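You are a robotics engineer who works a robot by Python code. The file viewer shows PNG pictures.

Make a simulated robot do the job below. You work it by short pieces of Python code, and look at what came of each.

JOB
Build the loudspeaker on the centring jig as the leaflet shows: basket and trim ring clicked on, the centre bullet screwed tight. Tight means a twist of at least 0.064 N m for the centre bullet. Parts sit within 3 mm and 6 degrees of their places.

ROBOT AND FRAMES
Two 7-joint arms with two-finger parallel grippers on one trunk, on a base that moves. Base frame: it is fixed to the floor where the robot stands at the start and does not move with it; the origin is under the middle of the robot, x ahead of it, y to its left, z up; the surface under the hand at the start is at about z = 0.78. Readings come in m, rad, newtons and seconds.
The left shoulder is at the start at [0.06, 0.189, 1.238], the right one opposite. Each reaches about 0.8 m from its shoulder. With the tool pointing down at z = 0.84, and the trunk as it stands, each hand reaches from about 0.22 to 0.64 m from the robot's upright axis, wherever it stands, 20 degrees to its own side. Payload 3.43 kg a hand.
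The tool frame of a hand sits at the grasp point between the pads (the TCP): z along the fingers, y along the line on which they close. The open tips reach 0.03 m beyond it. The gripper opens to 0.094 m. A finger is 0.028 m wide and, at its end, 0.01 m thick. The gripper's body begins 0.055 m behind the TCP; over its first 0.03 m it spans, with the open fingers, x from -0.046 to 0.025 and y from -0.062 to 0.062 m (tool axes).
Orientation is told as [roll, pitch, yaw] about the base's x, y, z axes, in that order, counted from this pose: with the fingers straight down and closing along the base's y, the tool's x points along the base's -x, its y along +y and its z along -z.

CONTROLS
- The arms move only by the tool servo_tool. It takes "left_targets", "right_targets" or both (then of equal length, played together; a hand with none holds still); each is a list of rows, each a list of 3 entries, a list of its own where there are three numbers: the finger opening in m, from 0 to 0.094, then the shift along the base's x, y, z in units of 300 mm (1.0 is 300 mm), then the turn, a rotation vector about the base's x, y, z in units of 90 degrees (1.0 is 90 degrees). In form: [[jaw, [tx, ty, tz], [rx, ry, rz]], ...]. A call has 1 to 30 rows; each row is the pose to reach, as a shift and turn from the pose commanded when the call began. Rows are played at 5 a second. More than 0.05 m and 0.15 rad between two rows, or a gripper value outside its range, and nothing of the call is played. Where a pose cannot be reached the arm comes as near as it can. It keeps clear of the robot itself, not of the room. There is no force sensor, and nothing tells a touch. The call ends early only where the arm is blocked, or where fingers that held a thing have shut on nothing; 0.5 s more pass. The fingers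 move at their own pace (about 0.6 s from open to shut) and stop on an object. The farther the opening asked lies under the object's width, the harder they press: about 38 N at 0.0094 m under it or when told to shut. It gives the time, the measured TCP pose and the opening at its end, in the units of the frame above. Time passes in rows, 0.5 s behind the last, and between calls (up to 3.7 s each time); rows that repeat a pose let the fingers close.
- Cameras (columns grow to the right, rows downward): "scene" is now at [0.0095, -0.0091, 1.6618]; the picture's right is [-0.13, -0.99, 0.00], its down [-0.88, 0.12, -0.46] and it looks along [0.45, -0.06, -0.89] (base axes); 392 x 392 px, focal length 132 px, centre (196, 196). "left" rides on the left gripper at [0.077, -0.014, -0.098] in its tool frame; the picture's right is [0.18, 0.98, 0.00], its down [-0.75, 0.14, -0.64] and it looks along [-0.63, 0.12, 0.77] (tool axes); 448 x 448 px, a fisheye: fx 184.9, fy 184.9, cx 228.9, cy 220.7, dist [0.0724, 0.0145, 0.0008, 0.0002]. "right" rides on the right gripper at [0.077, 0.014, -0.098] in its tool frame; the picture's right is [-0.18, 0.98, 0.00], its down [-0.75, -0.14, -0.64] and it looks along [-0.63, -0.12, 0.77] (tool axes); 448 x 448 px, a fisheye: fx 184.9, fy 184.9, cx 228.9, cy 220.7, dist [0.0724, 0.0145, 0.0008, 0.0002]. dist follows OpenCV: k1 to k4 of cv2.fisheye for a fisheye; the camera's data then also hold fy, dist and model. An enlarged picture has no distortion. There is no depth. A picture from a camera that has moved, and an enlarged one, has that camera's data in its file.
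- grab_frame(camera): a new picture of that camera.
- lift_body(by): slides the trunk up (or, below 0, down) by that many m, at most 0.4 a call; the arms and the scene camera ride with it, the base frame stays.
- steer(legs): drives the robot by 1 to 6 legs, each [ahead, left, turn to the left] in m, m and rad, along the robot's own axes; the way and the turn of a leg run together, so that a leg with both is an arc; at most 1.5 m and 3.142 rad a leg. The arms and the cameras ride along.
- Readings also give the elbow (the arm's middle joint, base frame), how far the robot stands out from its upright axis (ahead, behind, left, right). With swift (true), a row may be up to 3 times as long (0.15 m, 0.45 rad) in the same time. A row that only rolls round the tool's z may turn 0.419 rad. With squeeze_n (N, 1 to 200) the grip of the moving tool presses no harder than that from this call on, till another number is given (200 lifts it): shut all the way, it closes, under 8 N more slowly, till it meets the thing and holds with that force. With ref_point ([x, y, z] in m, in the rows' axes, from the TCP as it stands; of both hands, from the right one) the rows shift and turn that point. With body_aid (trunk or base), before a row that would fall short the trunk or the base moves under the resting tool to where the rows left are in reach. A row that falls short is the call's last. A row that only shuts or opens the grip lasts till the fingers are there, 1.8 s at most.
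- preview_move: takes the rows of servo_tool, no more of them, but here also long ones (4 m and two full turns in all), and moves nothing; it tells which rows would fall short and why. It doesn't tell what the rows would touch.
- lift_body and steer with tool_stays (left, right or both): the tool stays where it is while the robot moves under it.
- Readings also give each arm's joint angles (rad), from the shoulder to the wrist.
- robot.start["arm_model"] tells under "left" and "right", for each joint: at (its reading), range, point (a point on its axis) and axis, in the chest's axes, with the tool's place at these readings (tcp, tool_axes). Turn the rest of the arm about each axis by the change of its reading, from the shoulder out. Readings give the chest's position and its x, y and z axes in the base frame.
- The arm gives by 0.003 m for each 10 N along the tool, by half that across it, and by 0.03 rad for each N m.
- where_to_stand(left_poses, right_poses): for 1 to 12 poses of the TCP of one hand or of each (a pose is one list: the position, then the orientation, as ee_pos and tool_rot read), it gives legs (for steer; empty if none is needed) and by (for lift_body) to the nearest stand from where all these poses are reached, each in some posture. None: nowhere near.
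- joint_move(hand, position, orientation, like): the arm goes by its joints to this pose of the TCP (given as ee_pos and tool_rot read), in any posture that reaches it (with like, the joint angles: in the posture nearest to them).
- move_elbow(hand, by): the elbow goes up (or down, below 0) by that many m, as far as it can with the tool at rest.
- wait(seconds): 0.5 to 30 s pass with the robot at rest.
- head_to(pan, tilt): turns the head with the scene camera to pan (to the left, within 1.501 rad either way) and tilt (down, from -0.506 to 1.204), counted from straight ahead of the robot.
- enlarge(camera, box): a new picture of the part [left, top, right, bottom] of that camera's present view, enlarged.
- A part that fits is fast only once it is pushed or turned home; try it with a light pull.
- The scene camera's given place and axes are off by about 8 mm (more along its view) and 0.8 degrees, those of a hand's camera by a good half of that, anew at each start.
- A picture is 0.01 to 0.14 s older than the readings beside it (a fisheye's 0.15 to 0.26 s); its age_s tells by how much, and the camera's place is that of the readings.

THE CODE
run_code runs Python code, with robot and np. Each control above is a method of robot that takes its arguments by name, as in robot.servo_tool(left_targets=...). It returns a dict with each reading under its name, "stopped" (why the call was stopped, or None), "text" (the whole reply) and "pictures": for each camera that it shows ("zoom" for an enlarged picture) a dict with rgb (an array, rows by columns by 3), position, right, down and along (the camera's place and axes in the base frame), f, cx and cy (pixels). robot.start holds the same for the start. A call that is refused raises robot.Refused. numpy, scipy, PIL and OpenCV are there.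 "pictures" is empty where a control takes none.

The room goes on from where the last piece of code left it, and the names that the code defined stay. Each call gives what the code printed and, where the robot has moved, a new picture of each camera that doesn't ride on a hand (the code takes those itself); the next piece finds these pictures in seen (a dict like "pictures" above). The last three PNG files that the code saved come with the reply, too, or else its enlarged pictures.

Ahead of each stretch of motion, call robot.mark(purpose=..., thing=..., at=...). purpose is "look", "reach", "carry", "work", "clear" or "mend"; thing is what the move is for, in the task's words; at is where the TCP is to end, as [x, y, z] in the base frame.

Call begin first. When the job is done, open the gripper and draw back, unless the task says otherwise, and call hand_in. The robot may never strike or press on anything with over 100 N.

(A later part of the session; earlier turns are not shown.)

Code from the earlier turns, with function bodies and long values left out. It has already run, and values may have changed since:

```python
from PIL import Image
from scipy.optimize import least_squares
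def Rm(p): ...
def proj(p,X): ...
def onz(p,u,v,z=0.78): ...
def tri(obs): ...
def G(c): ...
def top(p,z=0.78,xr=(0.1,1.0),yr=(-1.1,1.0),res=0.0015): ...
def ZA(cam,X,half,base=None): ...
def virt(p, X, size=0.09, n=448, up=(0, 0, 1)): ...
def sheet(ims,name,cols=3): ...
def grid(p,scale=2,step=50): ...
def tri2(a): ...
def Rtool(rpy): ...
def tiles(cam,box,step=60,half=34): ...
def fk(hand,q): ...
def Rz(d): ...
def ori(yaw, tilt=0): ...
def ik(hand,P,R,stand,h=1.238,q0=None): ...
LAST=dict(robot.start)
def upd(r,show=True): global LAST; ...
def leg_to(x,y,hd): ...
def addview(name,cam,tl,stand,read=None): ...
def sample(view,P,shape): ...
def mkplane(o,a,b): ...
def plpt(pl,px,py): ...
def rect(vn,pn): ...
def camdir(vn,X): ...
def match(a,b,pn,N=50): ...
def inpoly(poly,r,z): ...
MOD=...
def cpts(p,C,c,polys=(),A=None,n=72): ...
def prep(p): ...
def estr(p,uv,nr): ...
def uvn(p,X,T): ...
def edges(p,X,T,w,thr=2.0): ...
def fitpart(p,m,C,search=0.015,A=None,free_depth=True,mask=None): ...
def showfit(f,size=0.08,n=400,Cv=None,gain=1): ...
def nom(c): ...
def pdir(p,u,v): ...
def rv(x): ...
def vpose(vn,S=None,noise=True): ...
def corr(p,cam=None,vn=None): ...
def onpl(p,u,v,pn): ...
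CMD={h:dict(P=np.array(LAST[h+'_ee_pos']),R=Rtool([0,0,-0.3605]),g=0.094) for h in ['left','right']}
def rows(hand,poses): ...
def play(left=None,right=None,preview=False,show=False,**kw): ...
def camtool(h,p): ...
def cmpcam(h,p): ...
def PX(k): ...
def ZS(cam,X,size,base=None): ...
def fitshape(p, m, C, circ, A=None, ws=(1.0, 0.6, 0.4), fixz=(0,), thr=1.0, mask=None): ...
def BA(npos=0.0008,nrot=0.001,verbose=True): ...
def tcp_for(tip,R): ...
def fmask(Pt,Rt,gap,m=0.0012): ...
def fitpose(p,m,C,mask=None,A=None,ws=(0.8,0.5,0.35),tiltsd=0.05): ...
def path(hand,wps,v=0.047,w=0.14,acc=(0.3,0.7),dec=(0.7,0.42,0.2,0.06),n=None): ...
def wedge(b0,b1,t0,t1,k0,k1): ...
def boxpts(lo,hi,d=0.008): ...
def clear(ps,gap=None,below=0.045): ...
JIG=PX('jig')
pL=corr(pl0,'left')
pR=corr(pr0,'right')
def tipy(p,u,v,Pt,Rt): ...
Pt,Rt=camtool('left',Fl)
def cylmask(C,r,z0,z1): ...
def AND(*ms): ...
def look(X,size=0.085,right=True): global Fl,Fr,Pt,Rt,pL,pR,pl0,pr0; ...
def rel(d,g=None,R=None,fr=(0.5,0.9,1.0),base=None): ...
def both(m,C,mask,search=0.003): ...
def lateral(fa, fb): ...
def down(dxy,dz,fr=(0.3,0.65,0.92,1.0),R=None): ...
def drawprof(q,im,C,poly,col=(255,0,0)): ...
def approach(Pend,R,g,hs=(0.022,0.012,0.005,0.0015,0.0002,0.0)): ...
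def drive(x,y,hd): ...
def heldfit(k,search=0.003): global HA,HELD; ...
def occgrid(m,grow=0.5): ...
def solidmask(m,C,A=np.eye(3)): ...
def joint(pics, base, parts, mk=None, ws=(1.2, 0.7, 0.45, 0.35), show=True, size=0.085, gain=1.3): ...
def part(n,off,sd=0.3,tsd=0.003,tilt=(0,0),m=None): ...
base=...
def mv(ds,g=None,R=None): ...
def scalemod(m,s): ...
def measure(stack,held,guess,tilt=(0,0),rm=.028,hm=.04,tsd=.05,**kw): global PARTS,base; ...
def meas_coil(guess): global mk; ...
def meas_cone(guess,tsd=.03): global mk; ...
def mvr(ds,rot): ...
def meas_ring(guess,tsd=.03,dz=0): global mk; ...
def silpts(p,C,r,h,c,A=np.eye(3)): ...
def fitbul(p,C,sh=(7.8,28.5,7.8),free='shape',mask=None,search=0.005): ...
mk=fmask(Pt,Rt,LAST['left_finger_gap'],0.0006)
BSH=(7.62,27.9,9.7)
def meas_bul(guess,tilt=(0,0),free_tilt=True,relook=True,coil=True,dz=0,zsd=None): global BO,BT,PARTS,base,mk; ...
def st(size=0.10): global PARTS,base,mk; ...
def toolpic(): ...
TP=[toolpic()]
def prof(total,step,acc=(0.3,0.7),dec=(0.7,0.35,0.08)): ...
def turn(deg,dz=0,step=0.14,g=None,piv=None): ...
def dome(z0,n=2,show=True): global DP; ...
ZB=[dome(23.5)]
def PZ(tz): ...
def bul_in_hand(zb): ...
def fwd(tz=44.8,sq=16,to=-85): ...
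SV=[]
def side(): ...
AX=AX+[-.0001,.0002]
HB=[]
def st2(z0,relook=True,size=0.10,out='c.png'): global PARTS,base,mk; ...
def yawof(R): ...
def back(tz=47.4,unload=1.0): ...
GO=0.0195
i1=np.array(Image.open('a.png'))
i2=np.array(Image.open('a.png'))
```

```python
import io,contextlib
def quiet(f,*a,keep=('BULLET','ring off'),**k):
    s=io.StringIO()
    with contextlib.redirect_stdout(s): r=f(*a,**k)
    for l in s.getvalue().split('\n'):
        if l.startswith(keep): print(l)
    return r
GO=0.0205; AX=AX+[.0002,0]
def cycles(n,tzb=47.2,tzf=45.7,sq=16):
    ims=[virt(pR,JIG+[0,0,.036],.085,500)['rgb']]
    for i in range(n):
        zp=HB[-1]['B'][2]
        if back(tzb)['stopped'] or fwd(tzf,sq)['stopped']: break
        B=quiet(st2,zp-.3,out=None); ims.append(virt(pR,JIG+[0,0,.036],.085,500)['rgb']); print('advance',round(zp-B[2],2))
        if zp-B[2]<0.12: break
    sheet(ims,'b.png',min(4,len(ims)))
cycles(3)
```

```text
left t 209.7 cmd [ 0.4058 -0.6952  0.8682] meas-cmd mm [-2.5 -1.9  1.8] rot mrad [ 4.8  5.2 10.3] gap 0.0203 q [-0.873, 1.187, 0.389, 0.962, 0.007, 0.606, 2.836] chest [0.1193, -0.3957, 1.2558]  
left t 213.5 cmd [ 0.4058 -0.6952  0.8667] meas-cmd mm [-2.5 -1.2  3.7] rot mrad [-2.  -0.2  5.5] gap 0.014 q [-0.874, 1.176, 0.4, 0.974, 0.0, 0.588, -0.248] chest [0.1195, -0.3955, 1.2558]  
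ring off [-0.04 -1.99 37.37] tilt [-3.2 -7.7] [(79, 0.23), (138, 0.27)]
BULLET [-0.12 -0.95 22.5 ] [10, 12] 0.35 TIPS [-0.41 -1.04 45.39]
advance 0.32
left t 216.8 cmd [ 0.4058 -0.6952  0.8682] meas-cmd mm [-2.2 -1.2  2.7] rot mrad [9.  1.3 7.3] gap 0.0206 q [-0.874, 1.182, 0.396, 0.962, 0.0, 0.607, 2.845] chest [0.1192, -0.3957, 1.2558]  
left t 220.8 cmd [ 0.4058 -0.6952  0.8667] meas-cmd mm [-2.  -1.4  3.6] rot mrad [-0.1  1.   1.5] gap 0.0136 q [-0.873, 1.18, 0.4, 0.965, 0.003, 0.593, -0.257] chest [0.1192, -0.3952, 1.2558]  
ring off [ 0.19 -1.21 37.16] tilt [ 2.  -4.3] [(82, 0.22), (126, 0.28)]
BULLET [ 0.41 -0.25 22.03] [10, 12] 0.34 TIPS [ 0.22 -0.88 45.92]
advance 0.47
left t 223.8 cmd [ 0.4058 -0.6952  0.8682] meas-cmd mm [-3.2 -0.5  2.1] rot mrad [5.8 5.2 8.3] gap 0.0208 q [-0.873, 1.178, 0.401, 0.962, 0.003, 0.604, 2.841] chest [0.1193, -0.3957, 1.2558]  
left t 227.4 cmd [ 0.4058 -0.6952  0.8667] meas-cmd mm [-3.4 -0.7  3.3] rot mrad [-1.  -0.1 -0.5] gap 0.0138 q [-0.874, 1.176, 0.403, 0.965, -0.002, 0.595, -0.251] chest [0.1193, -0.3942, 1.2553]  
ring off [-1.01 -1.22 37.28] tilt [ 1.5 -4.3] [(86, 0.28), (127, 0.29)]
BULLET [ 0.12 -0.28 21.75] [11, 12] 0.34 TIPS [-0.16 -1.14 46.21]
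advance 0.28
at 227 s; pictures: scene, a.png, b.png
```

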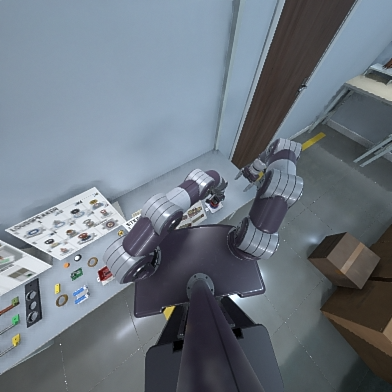

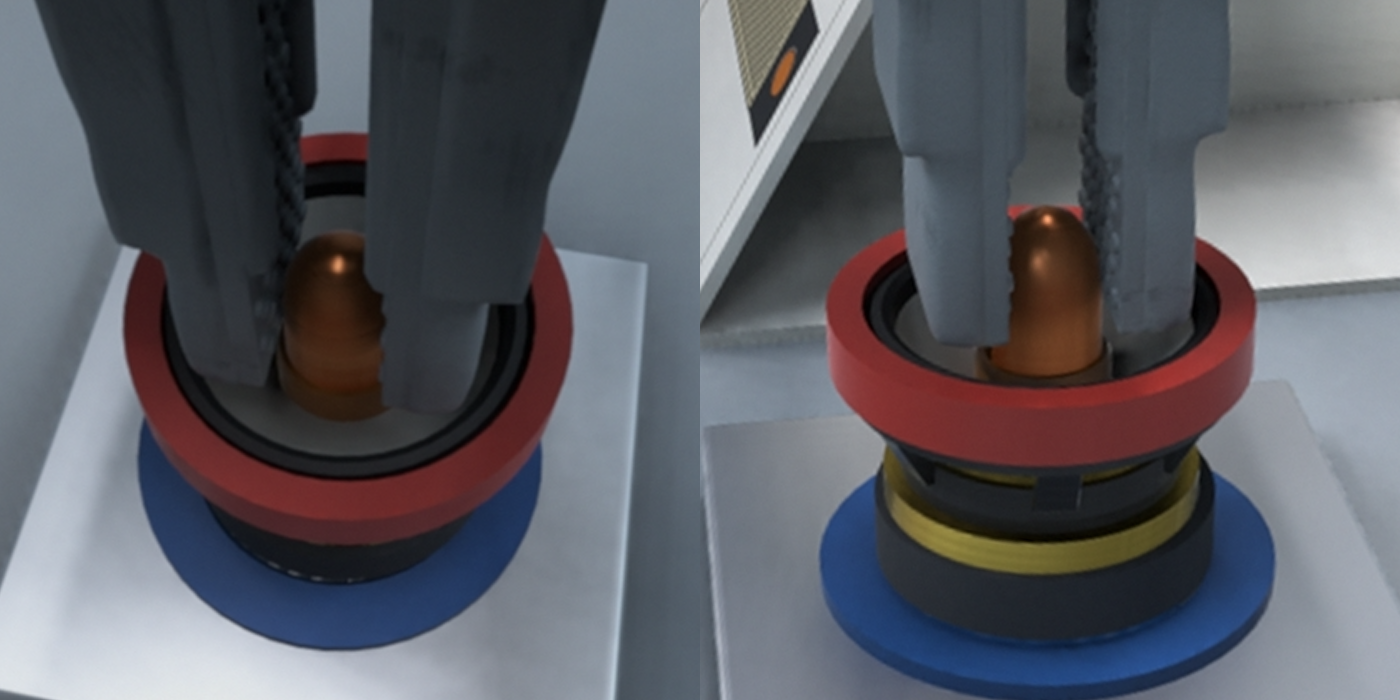

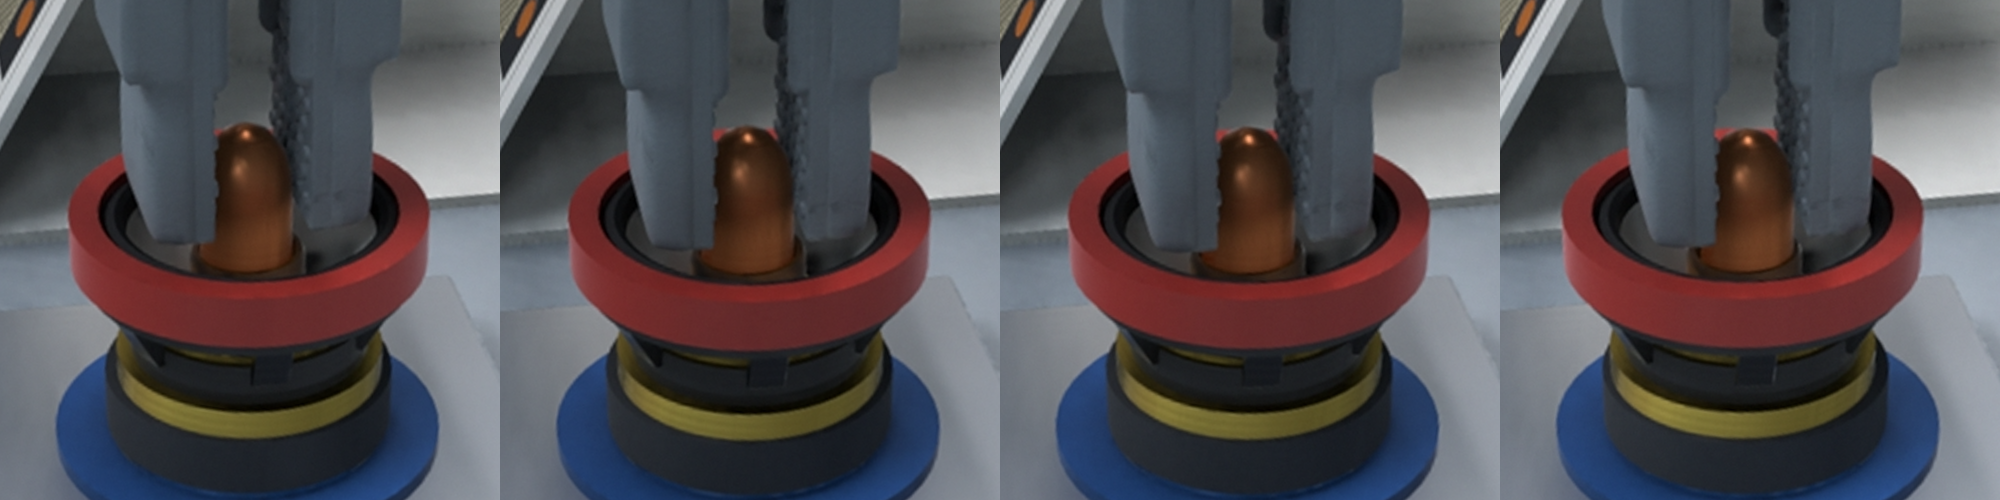

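```python
GO=0.0185
def back(tz=45.6,unload=1.0,up=48.0):
    c=CMD['left']; Pu=PZ(up); Pd=PZ(tz); y0=yawof(c['R']); P1=c['P']+[0,0,unload*.001]
    ps=[(P1,c['R'],0.0),((P1+Pu)/2,ori(y0),GO),(Pu,ori(y0+5),GO)]+[(Pu,ori(y0+5+(82-y0-5)*a),GO) for a in prof(np.radians(77-y0),0.41,acc=(0.5,0.85),dec=(0.7,))]+[(Pu*.5+Pd*.5,ori(89.5),GO),(Pd,ori(92),GO)]
    return play(ps)
AX=AX+[.0001,.0001]
cycles(3,45.7,44.3,18)
```

```text
left t 230.4 cmd [ 0.4059 -0.6951  0.8667] meas-cmd mm [-2.  -0.8  1.1] rot mrad [6.9 2.3 5.3] gap 0.0186 q [-0.874, 1.187, 0.4, 0.951, -0.002, 0.609, 2.843] chest [0.1194, -0.3939, 1.2555]  
left t 233.9 cmd [ 0.4059 -0.6951  0.8653] meas-cmd mm [-2.5 -0.4  2.4] rot mrad [ 5.3 -3.5  7.5] gap 0.0137 q [-0.876, 1.183, 0.403, 0.956, -0.007, 0.599, -0.239] chest [0.1188, -0.3938, 1.2556]  
ring off [-0.95 -1.43 37.34] tilt [  0.3 -10.1] [(83, 0.25), (118, 0.3)]
BULLET [ 0.18 -0.61 21.38] [9, 12] 0.37 TIPS [-0.21 -0.83 44.29]
advance 0.36
left t 237.1 cmd [ 0.4059 -0.6951  0.8667] meas-cmd mm [-3.6  0.4  2.1] rot mrad [3.9 2.2 9.3] gap 0.0188 q [-0.873, 1.18, 0.407, 0.953, 0.0, 0.602, 2.845] chest [0.1188, -0.3943, 1.2556]  
left t 240.4 cmd [ 0.4059 -0.6951  0.8653] meas-cmd mm [-4.1  0.9  3.4] rot mrad [-3.4 -6.3  6.5] gap 0.0137 q [-0.876, 1.175, 0.412, 0.962, -0.007, 0.588, -0.237] chest [0.1189, -0.3935, 1.2556]  
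ring off [-0.69 -0.07 37.04] tilt [-1.  -6.2] [(85, 0.25), (116, 0.36)]
BULLET [ 0.29  0.01 20.95] [10, 12] 0.31 TIPS [-0.17 -0.02 45.27]
advance 0.44
left t 243.2 cmd [ 0.4059 -0.6951  0.8667] meas-cmd mm [-3.6  0.4  2.1] rot mrad [6.8 5.3 7.3] gap 0.0186 q [-0.873, 1.18, 0.408, 0.949, 0.005, 0.607, 2.838] chest [0.1192, -0.394, 1.2547]  
left t 246.6 cmd [ 0.4059 -0.6951  0.8653] meas-cmd mm [-1.4  1.6  3.5] rot mrad [2.9 1.3 6.5] gap 0.0141 q [-0.874, 1.178, 0.41, 0.956, -0.002, 0.597, -0.244] chest [0.119, -0.3937, 1.255]  
ring off [ 0.43  0.13 37.26] tilt [ 0.9 -4.2] [(84, 0.21), (126, 0.3)]
BULLET [ 0.58 -0.29 21.09] [11, 12] 0.36 TIPS [ 0.12 -0.31 45.27]
advance -0.15
at 247 s; pictures: scene, a.png, b.png
```

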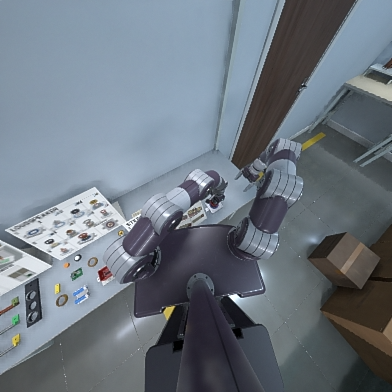

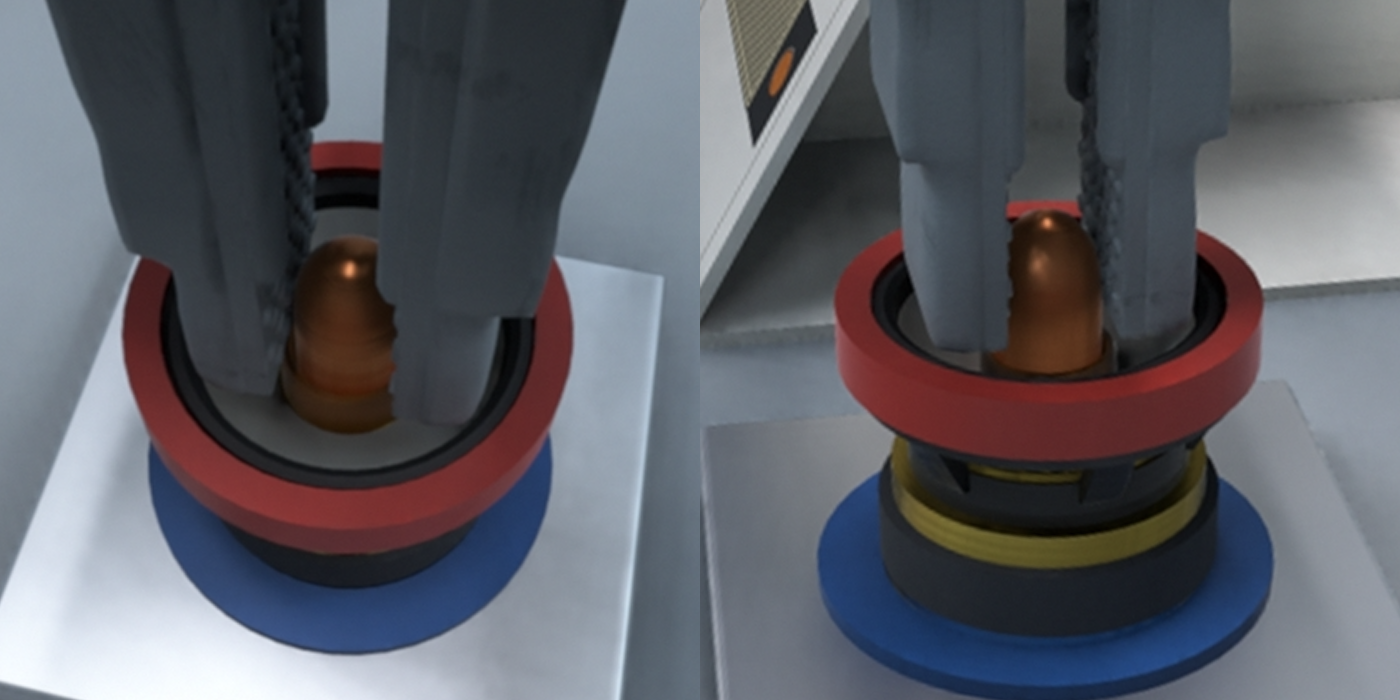

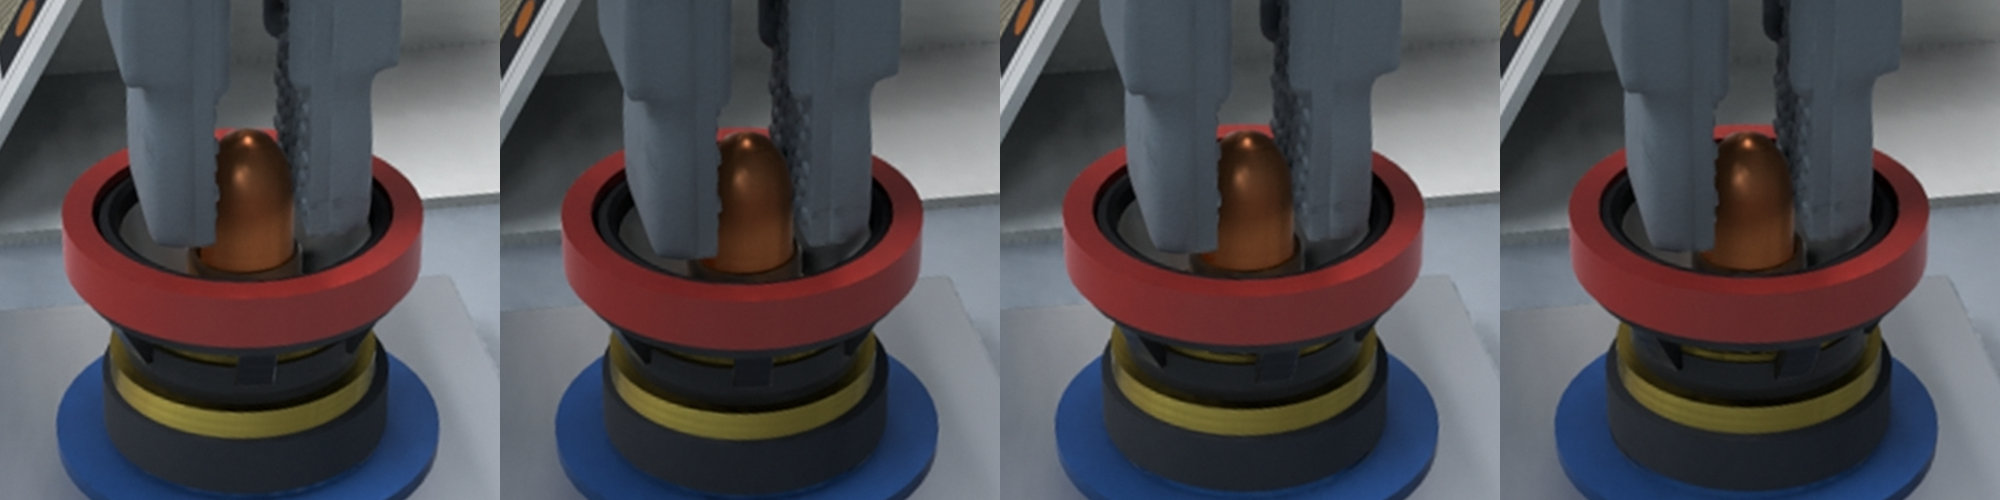

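```python
AX=AX+[-.0001,-.0002]
back(46.0)
quiet(st2,21.0,out=None); i1=np.array(Image.open('a.png'))
c=CMD['left']
ps=[(c['P'],c['R'],0.0),(c['P']+[0,0,-.0003],c['R'],0.0)]+[(c['P']+[0,0,-d*.001],c['R'],0.0) for d in (1.2,2.6,4.0,5.2,5.9,6.0)]
robot.mark(purpose='work',thing='centre bullet',at=ps[-1][0].tolist())
play(ps,squeeze_n=200)
st2(21.0,out=None); i2=np.array(Image.open('a.png')); TP.append(toolpic())
Image.fromarray(np.vstack([i1,i2])).save('a.png')
```

```text
left t 249.7 cmd [ 0.4058 -0.6953  0.867 ] meas-cmd mm [-2.8 -0.6  2.3] rot mrad [2.9 2.1 8.3] gap 0.0184 q [-0.873, 1.176, 0.41, 0.953, 0.002, 0.604, 2.843] chest [0.1194, -0.3949, 1.2551]  
ring off [ 1.46 -0.49 37.36] tilt [1. 1.] [(79, 0.2), (103, 0.32)]
BULLET [ 0.88 -1.01 21.4 ] [12, 11] 0.51 TIPS [-0.57 -1.3  45.99]
left t 251.6 cmd [ 0.4058 -0.6953  0.861 ] meas-cmd mm [-2.4 -0.9  7.9] rot mrad [4.9 2.2 9.3] gap 0.0138 q [-0.873, 1.187, 0.403, 0.942, 0.0, 0.613, 2.845] chest [0.1182, -0.3933, 1.2558]  
left cam-derived - cmd [-1.6  0.   8.4] [ 3.9  0.7 10.1]
base [[0.4043, -0.6939, 0.7939], [0.4033, -0.6947, 0.7949]]
jig2 off [ 0.  0. -0.] tilt [0.1 0.7] [(46, 0.15), (73, 0.13)]
magnet2 off [-0.32 -0.86  4.93] tilt [-0.2  2.3] [(37, 0.06), (64, 0.27)]
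plate4 off [-0.41 -0.69 12.12] tilt [-0.1  1.1] [(80, 0.12)]
basket0 off [-0.  -0.6 20.1] tilt [0. 0.] []
cone2 off [ 0.13 -0.89 31.4 ] tilt [-0.  0.] [(2, 0.03)]
ring off [-0.43 -0.88 37.31] tilt [ 0.3 -1.2] [(82, 0.18), (121, 0.25)]
BULLET [ 0.38 -1.15 21.33] [9, 11] 0.48 TIPS [-0.11 -1.22 45.47]
at 252 s; pictures: scene, a.png
```

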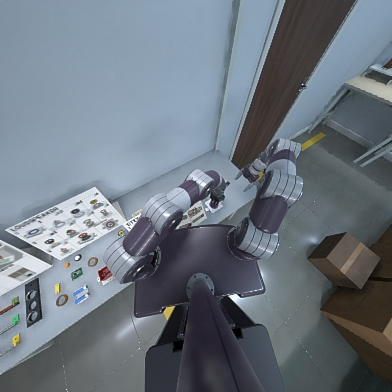

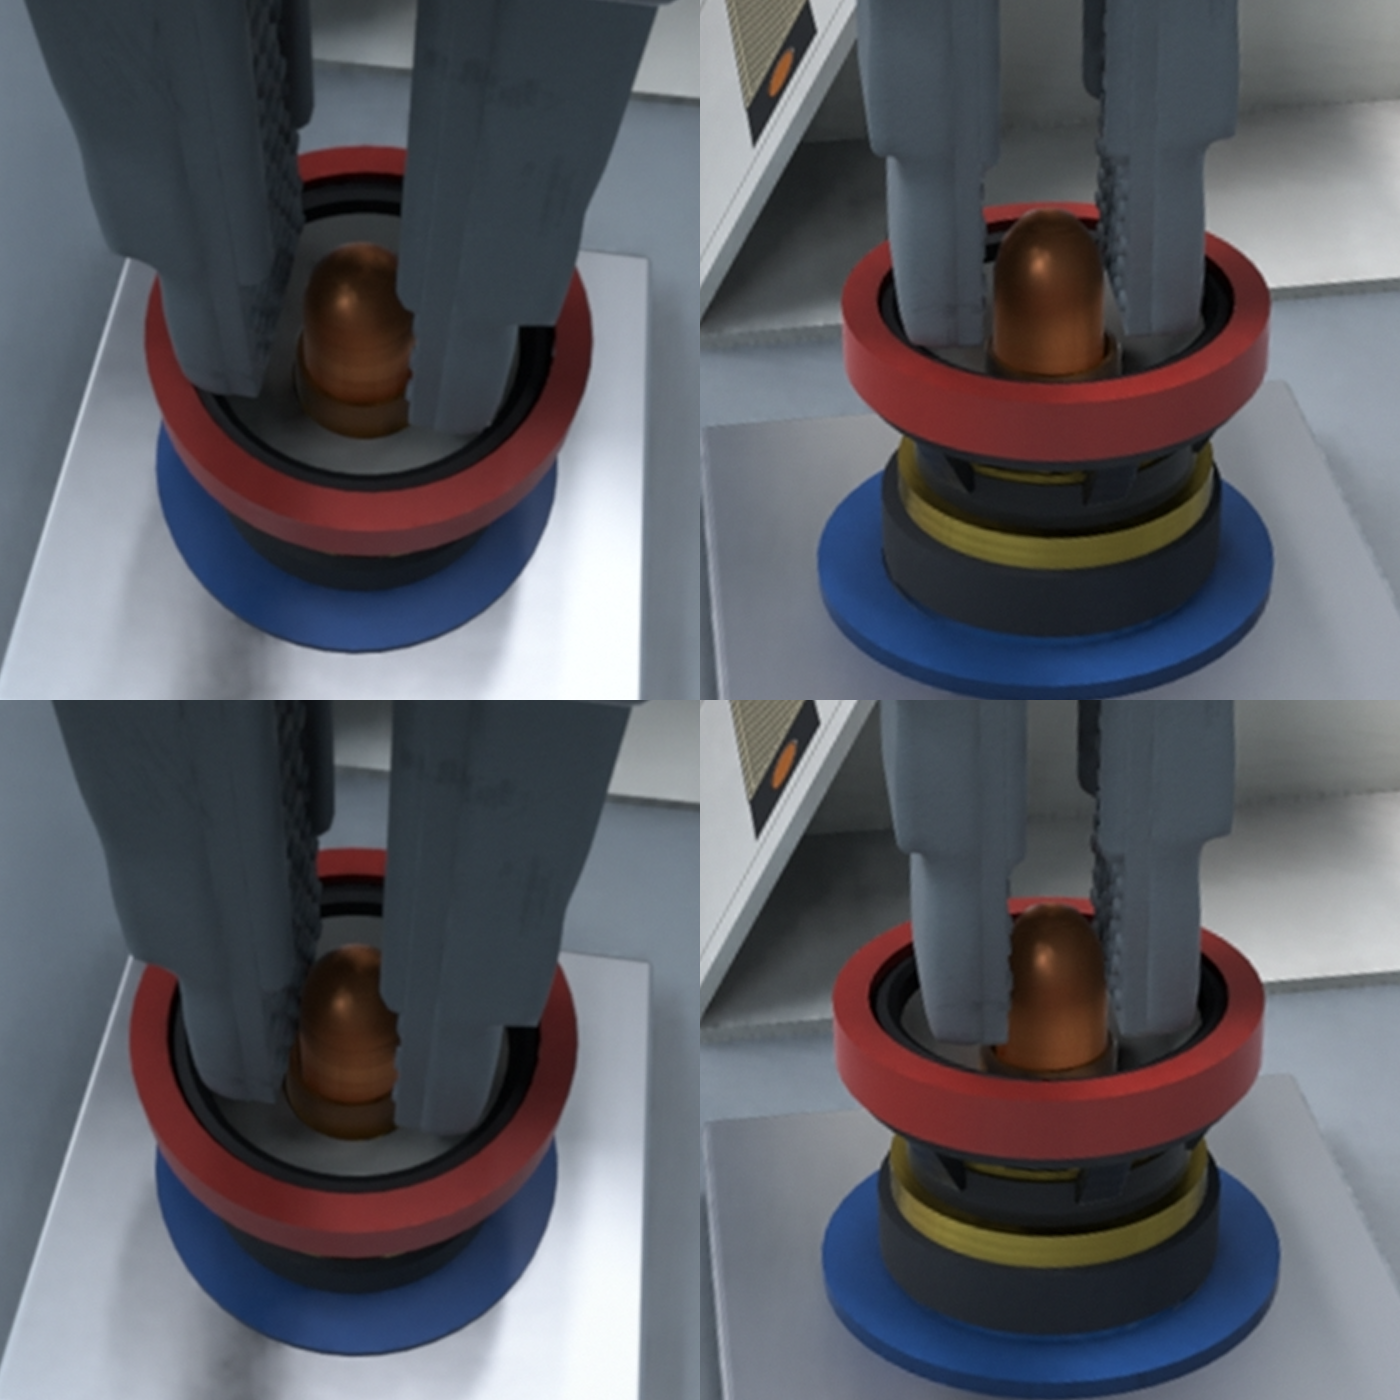

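```python
import cv2
def unwrap(p,C,sc=6):
    th=np.radians(np.arange(-90-75,-90+75,1/sc)); zs=np.arange(34,18,-0.1)
    r=np.interp(zs,[18,24,34],[20.3,20.3,24.5])
    X=C+np.stack([r[:,None]*np.cos(th),r[:,None]*np.sin(th),np.repeat(zs[:,None],len(th),1)],-1).reshape(-1,3)*.001
    uv=proj(p,X).reshape(len(zs),len(th),2).astype(np.float32)
    im=cv2.remap(p['rgb'],uv[...,0],uv[...,1],cv2.INTER_CUBIC); im=np.clip(im.astype(float)*2.6,0,255).astype(np.uint8).copy()
    for a in range(-70,75,10): x=int((a+75)*sc); cv2.line(im,(x,0),(x,14),(0,255,0),1); cv2.line(im,(x,len(zs)-14),(x,len(zs)),(0,255,0),1); cv2.putText(im,str(a),(x+2,12),0,.4,(255,255,255),1)
    return im
def ringC(i=1): return base[i]+np.r_[[q for q in PARTS if q['n']=='ring'][0]['off'][:2],0]
UW=[unwrap(pR,ringC())]
def twist(deg,dz=0,step=0.10):
    ps=turn(-deg,dz,step,piv=np.array([0,0,.03])); r=play(ps)
    st2(21.0,out=None); UW.append(unwrap(pR,ringC())); TP.append(toolpic())
    Image.fromarray(np.vstack(UW[-6:])).save('b.png'); sheet([t['rgb'] for t in TP[-3:]],'c.png',3); print('yaw',yawof(CMD['left']['R']))
twist(25,-2.0)
```

```text
left t 253.3 cmd [ 0.4058 -0.6953  0.859 ] meas-cmd mm [-3.3 -2.5 10. ] rot mrad [ 2.9 -3.4 16.6] gap 0.0138 q [-0.874, 1.192, 0.403, 0.939, -0.002, 0.609, 2.417] chest [0.118, -0.3934, 1.2557]  
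left cam-derived - cmd [-3.2 -1.   9.2] [ 3.4  1.2 11.8]
base [[0.4029, -0.6945, 0.7946], [0.4031, -0.6945, 0.7951]]
jig2 off [ 0.  0. -0.] tilt [-0.   0.8] [(46, 0.18), (72, 0.14)]
magnet2 off [-0.19 -0.74  4.9 ] tilt [-0.1  1.9] [(38, 0.07), (61, 0.25)]
plate4 off [-0.24 -0.59 12.12] tilt [-0.  1.] [(80, 0.11)]
basket0 off [ 0.  -0.6 20.1] tilt [-0. -0.] []
cone2 off [-0.  -0.8 31.4] tilt [ 0. -0.] []
ring off [-0.23 -0.75 37.28] tilt [ 0.1 -1. ] [(78, 0.22), (107, 0.28)]
BULLET [ 0.2  -0.75 21.36] [7, 7] 0.44 TIPS [-0.31 -1.66 43.67]
yaw 66.99999999999999
at 253 s; pictures: scene, a.png, b.png, c.png
```

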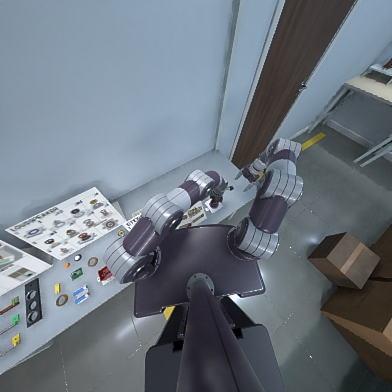

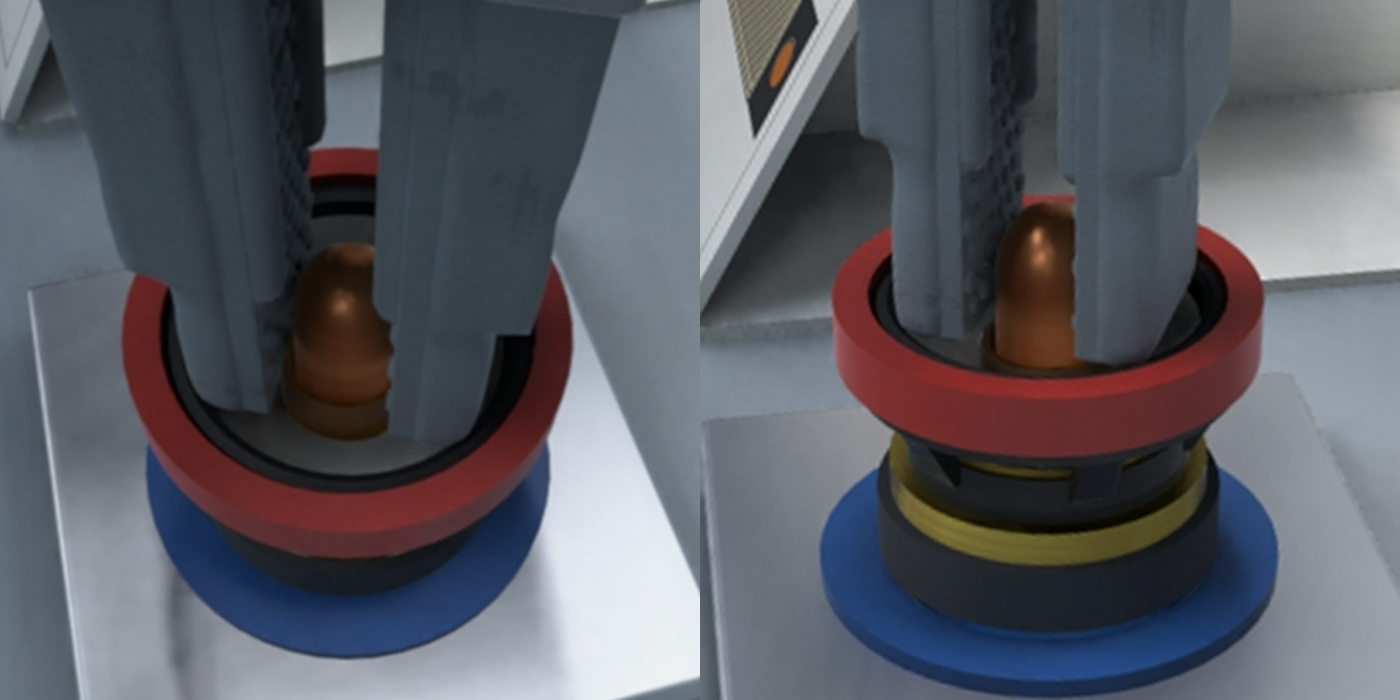

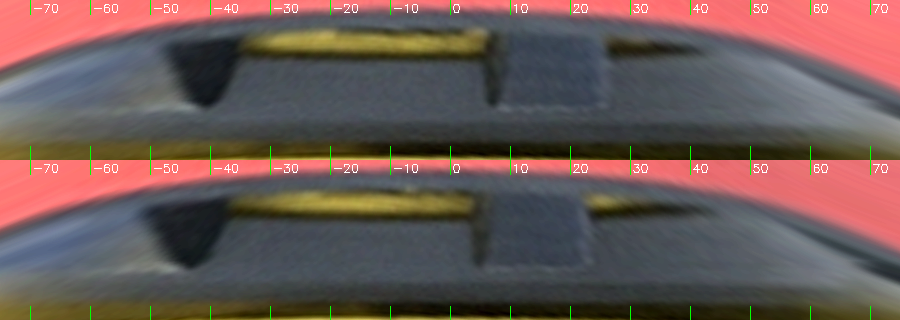

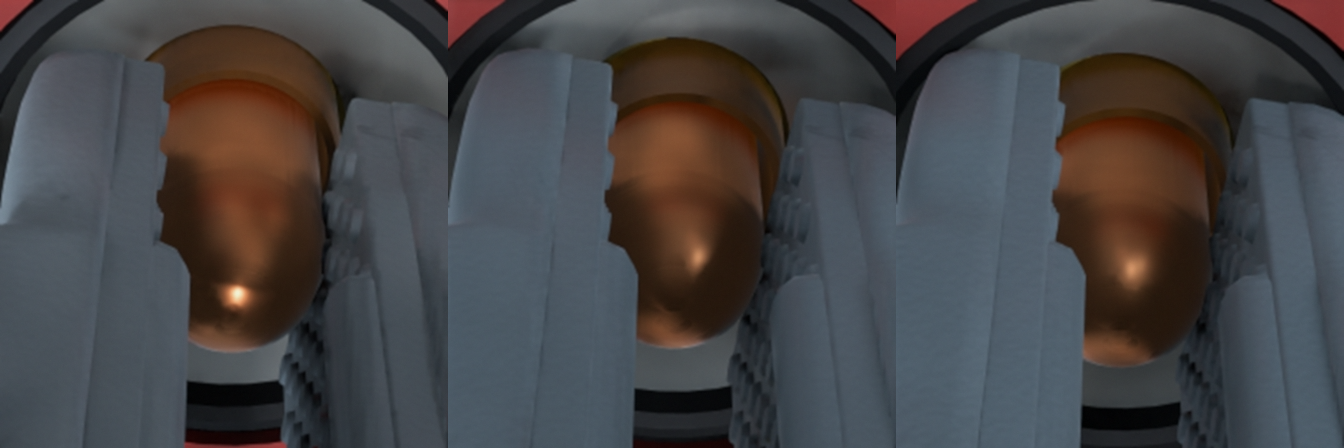

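```python
for n in ('cone2','ring','basket0'): print(n,MOD[n])
a_=ZS('left',Pt+Rt@[0.012,-0.012,0.03],0.035); b_=ZS('left',Pt+Rt@[0.012,0.012,0.03],0.035); c_=ZS('right',JIG+[0,0,.042],0.06)
en=lambda im:np.clip(255*(cv2.resize(im,(660,660),interpolation=cv2.INTER_CUBIC)/255.)**0.6,0,255).astype(np.uint8)
sheet([en(a_['rgb'][::-1,::-1].copy()),en(b_['rgb'][::-1,::-1].copy()),en(virt(corr(c_,'right'),JIG+[0,0,.042],0.06,660)['rgb'])],'a.png',3)
```

```text
cone2 {'polys': [[(10.65, 0), (11.6, 0), (22, 10.8), (27.2, 10.8), (27.2, 12.4), (24.8, 12.4), (23, 13.8), (21.2, 12.4), (21.1, 10.8)]], 'circ': [(21.12, 10.8, [(-180, -100), (100, 180)])], 'og0.7': array([[False, False, False, ..., False, False, False],
       [False, False, False, ..., False, False, False],
       [False, False, False, ..., False, False, False],
       ...,
       [False, False, False, ..., False, False, False],
       [False, False, False, ..., False, False, False],
       [False, False, False, ..., False, False, False]], shape=(600, 500))}
ring {'polys': [[(28.6, 0), (30.3, 0), (30.3, 8.7), (25.2, 8.7), (25.2, 6.3), (28.6, 6.3)]], 'circ': [(30.3, 8.65, [(-180, -88), (88, 180)]), (30.3, 0, [(-70, 70)]), (25.2, 8.7)], 'og0.7': array([[False, False, False, ..., False, False, False],
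       [False, False, False, ..., False, False, False],
       [False, False, False, ..., False, False, False],
       ...,
       [False, False, False, ..., False, False, False],
       [False, False, False, ..., False, False, False],
       [False, False, False, ..., False, False, False]], shape=(600, 500))}
basket0 {'polys': [[(24.523349999999997, 14.041999999999998), (28.083999999999996, 14.041999999999998), (28.083999999999996, 22.066), (24.523349999999997, 22.066)], [(13.941699999999999, 0.0), (20.5615, 0.0), (20.5615, 7.020999999999999), (17.051, 7.020999999999999), (17.051, 2.006), (13.941699999999999, 2.006)]], 'circ': [], 'og0.7': array([[False, False, False, ..., False, False, False],
       [False, False, False, ..., False, False, False],
       [False, False, False, ..., False, False, False],
       ...,
       [False, False, False, ..., False, False, False],
       [False, False, False, ..., False, False, False],
       [False, False, False, ..., False, False, False]], shape=(600, 500))}
at 253 s; pictures: a.png
```

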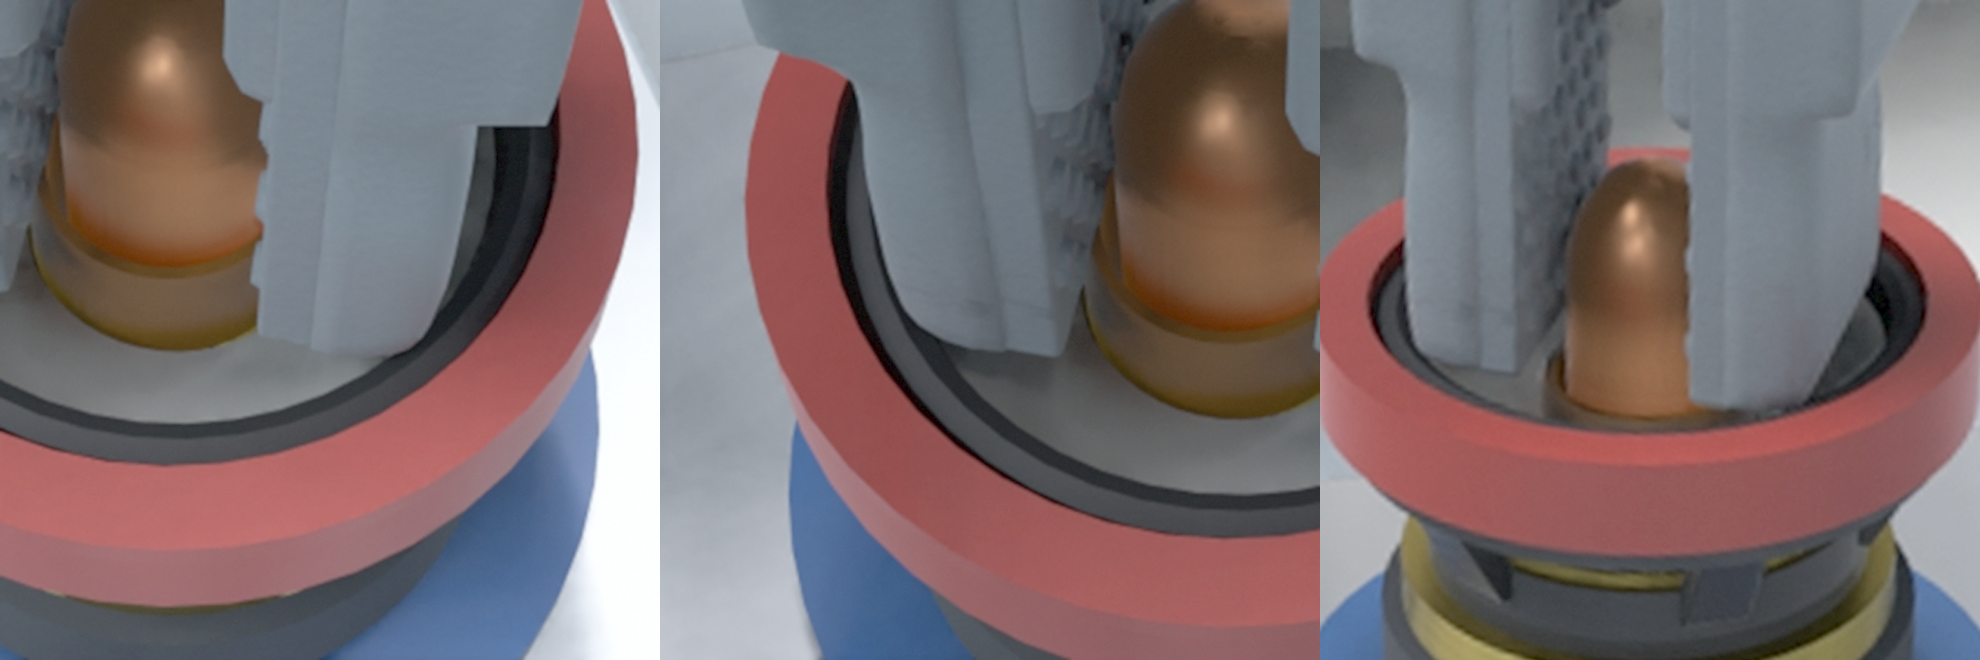

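```python
c=CMD['left']; R=c['R']; P=c['P']
ps=[(P+np.array(d)*.001,R,g) for d,g in (([0,0,2.5],0),([0,0,5],0),([0,0,6],0),([0,0,6.2],.0175),([.1,.3,7.7],.0175),([.2,.5,8.7],.0175),([.2,.5,8.9],.0175))]
play(ps); quiet(st2,21.0,out=None); i1=np.array(Image.open('a.png')); UW.append(unwrap(pR,ringC()))
Image.fromarray(np.vstack(UW[-6:])).save('b.png')
```

```text
left t 255.1 cmd [ 0.406  -0.6948  0.8679] meas-cmd mm [-3.1 -0.5  1.9] rot mrad [ 5.9 -1.4 10.6] gap 0.0181 q [-0.873, 1.173, 0.412, 0.956, -0.003, 0.6, 2.412] chest [0.1187, -0.3953, 1.2559]  
ring off [-0.09  0.33 37.48] tilt [2.  1.2] [(72, 0.18), (104, 0.33)]
BULLET [-0.74  0.94 20.77] [6, 9] 0.65 TIPS [ 0.01 -0.37 44.91]
at 255 s; pictures: scene, a.png, b.png
```

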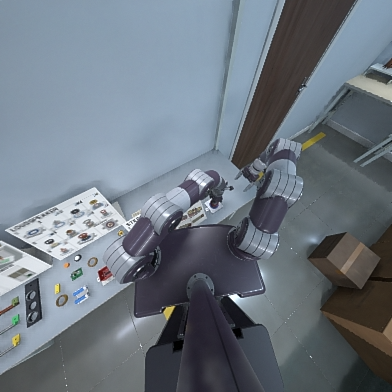

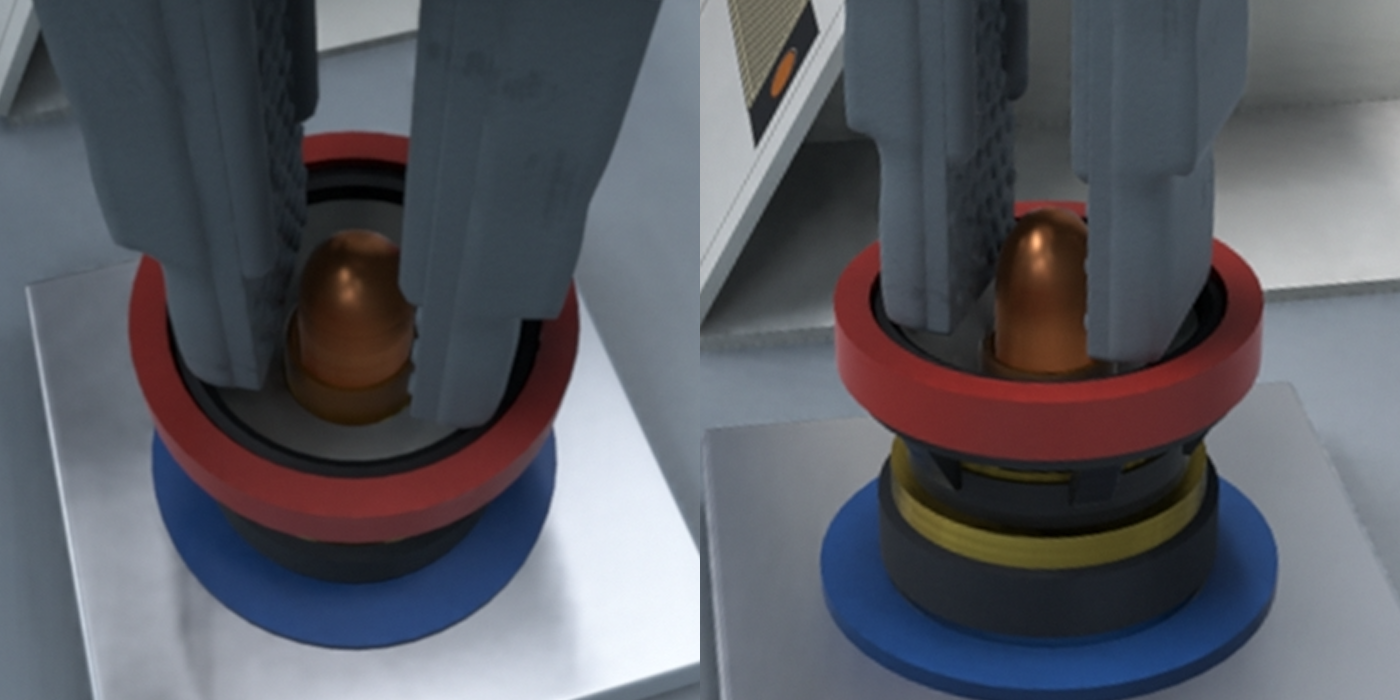

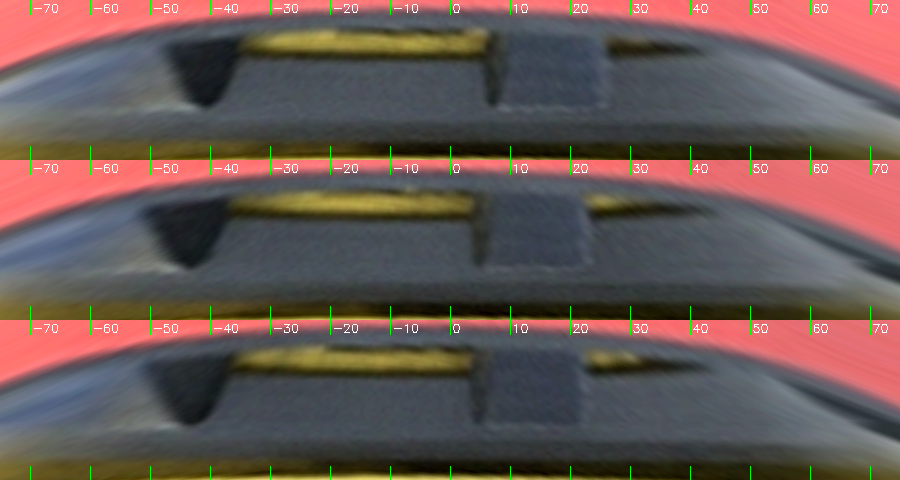

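```python
c=CMD['left']; R=c['R']; P=c['P']
ps=[(P+np.array(d)*.001,R,g) for d,g in (([0,0,1.0],.0175),([0,0,1.6],.0175),([0,0,1.7],.0175),([0,0,1.7],0))]
play(ps); quiet(st2,21.0,out=None); i1=np.array(Image.open('a.png')); TP.append(toolpic())
if 45.7<HB[-1]['T'][2]<47.8:
    play(mv([[0,0,-d] for d in (1,2.5,4,5.3,5.9,6)])); quiet(st2,21.0,out=None); TP.append(toolpic())
    i2=np.array(Image.open('a.png')); Image.fromarray(np.vstack([i1,i2])).save('a.png')
UW.append(unwrap(pR,ringC())); sheet([t['rgb'] for t in TP[-3:]],'c.png',3)
```

```text
left t 256.2 cmd [ 0.406  -0.6948  0.8696] meas-cmd mm [-2.1 -0.5  1.2] rot mrad [ 7.8 -2.2 10.6] gap 0.0137 q [-0.873, 1.169, 0.414, 0.958, -0.003, 0.602, 2.412] chest [0.1186, -0.3953, 1.2559]  
ring off [ 0.03  0.3  37.51] tilt [2.6 1. ] [(84, 0.19), (128, 0.28)]
BULLET [ 0.4  -0.23 21.72] [10, 8] 0.44 TIPS [ 0.3  -0.06 47.25]
left t 257.5 cmd [ 0.406  -0.6948  0.8636] meas-cmd mm [-3.5 -0.4  7.9] rot mrad [ 6.8 -1.8  7.6] gap 0.0137 q [-0.874, 1.18, 0.407, 0.948, -0.003, 0.613, 2.412] chest [0.1183, -0.3939, 1.256]  
ring off [-0.57  0.07 37.32] tilt [ 1.3 -1.1] [(82, 0.2), (133, 0.24)]
BULLET [-0.02 -0.44 21.51] [9, 7] 0.71 TIPS [-0.52 -0.2  46.95]
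at 258 s; pictures: scene, a.png, c.png
```

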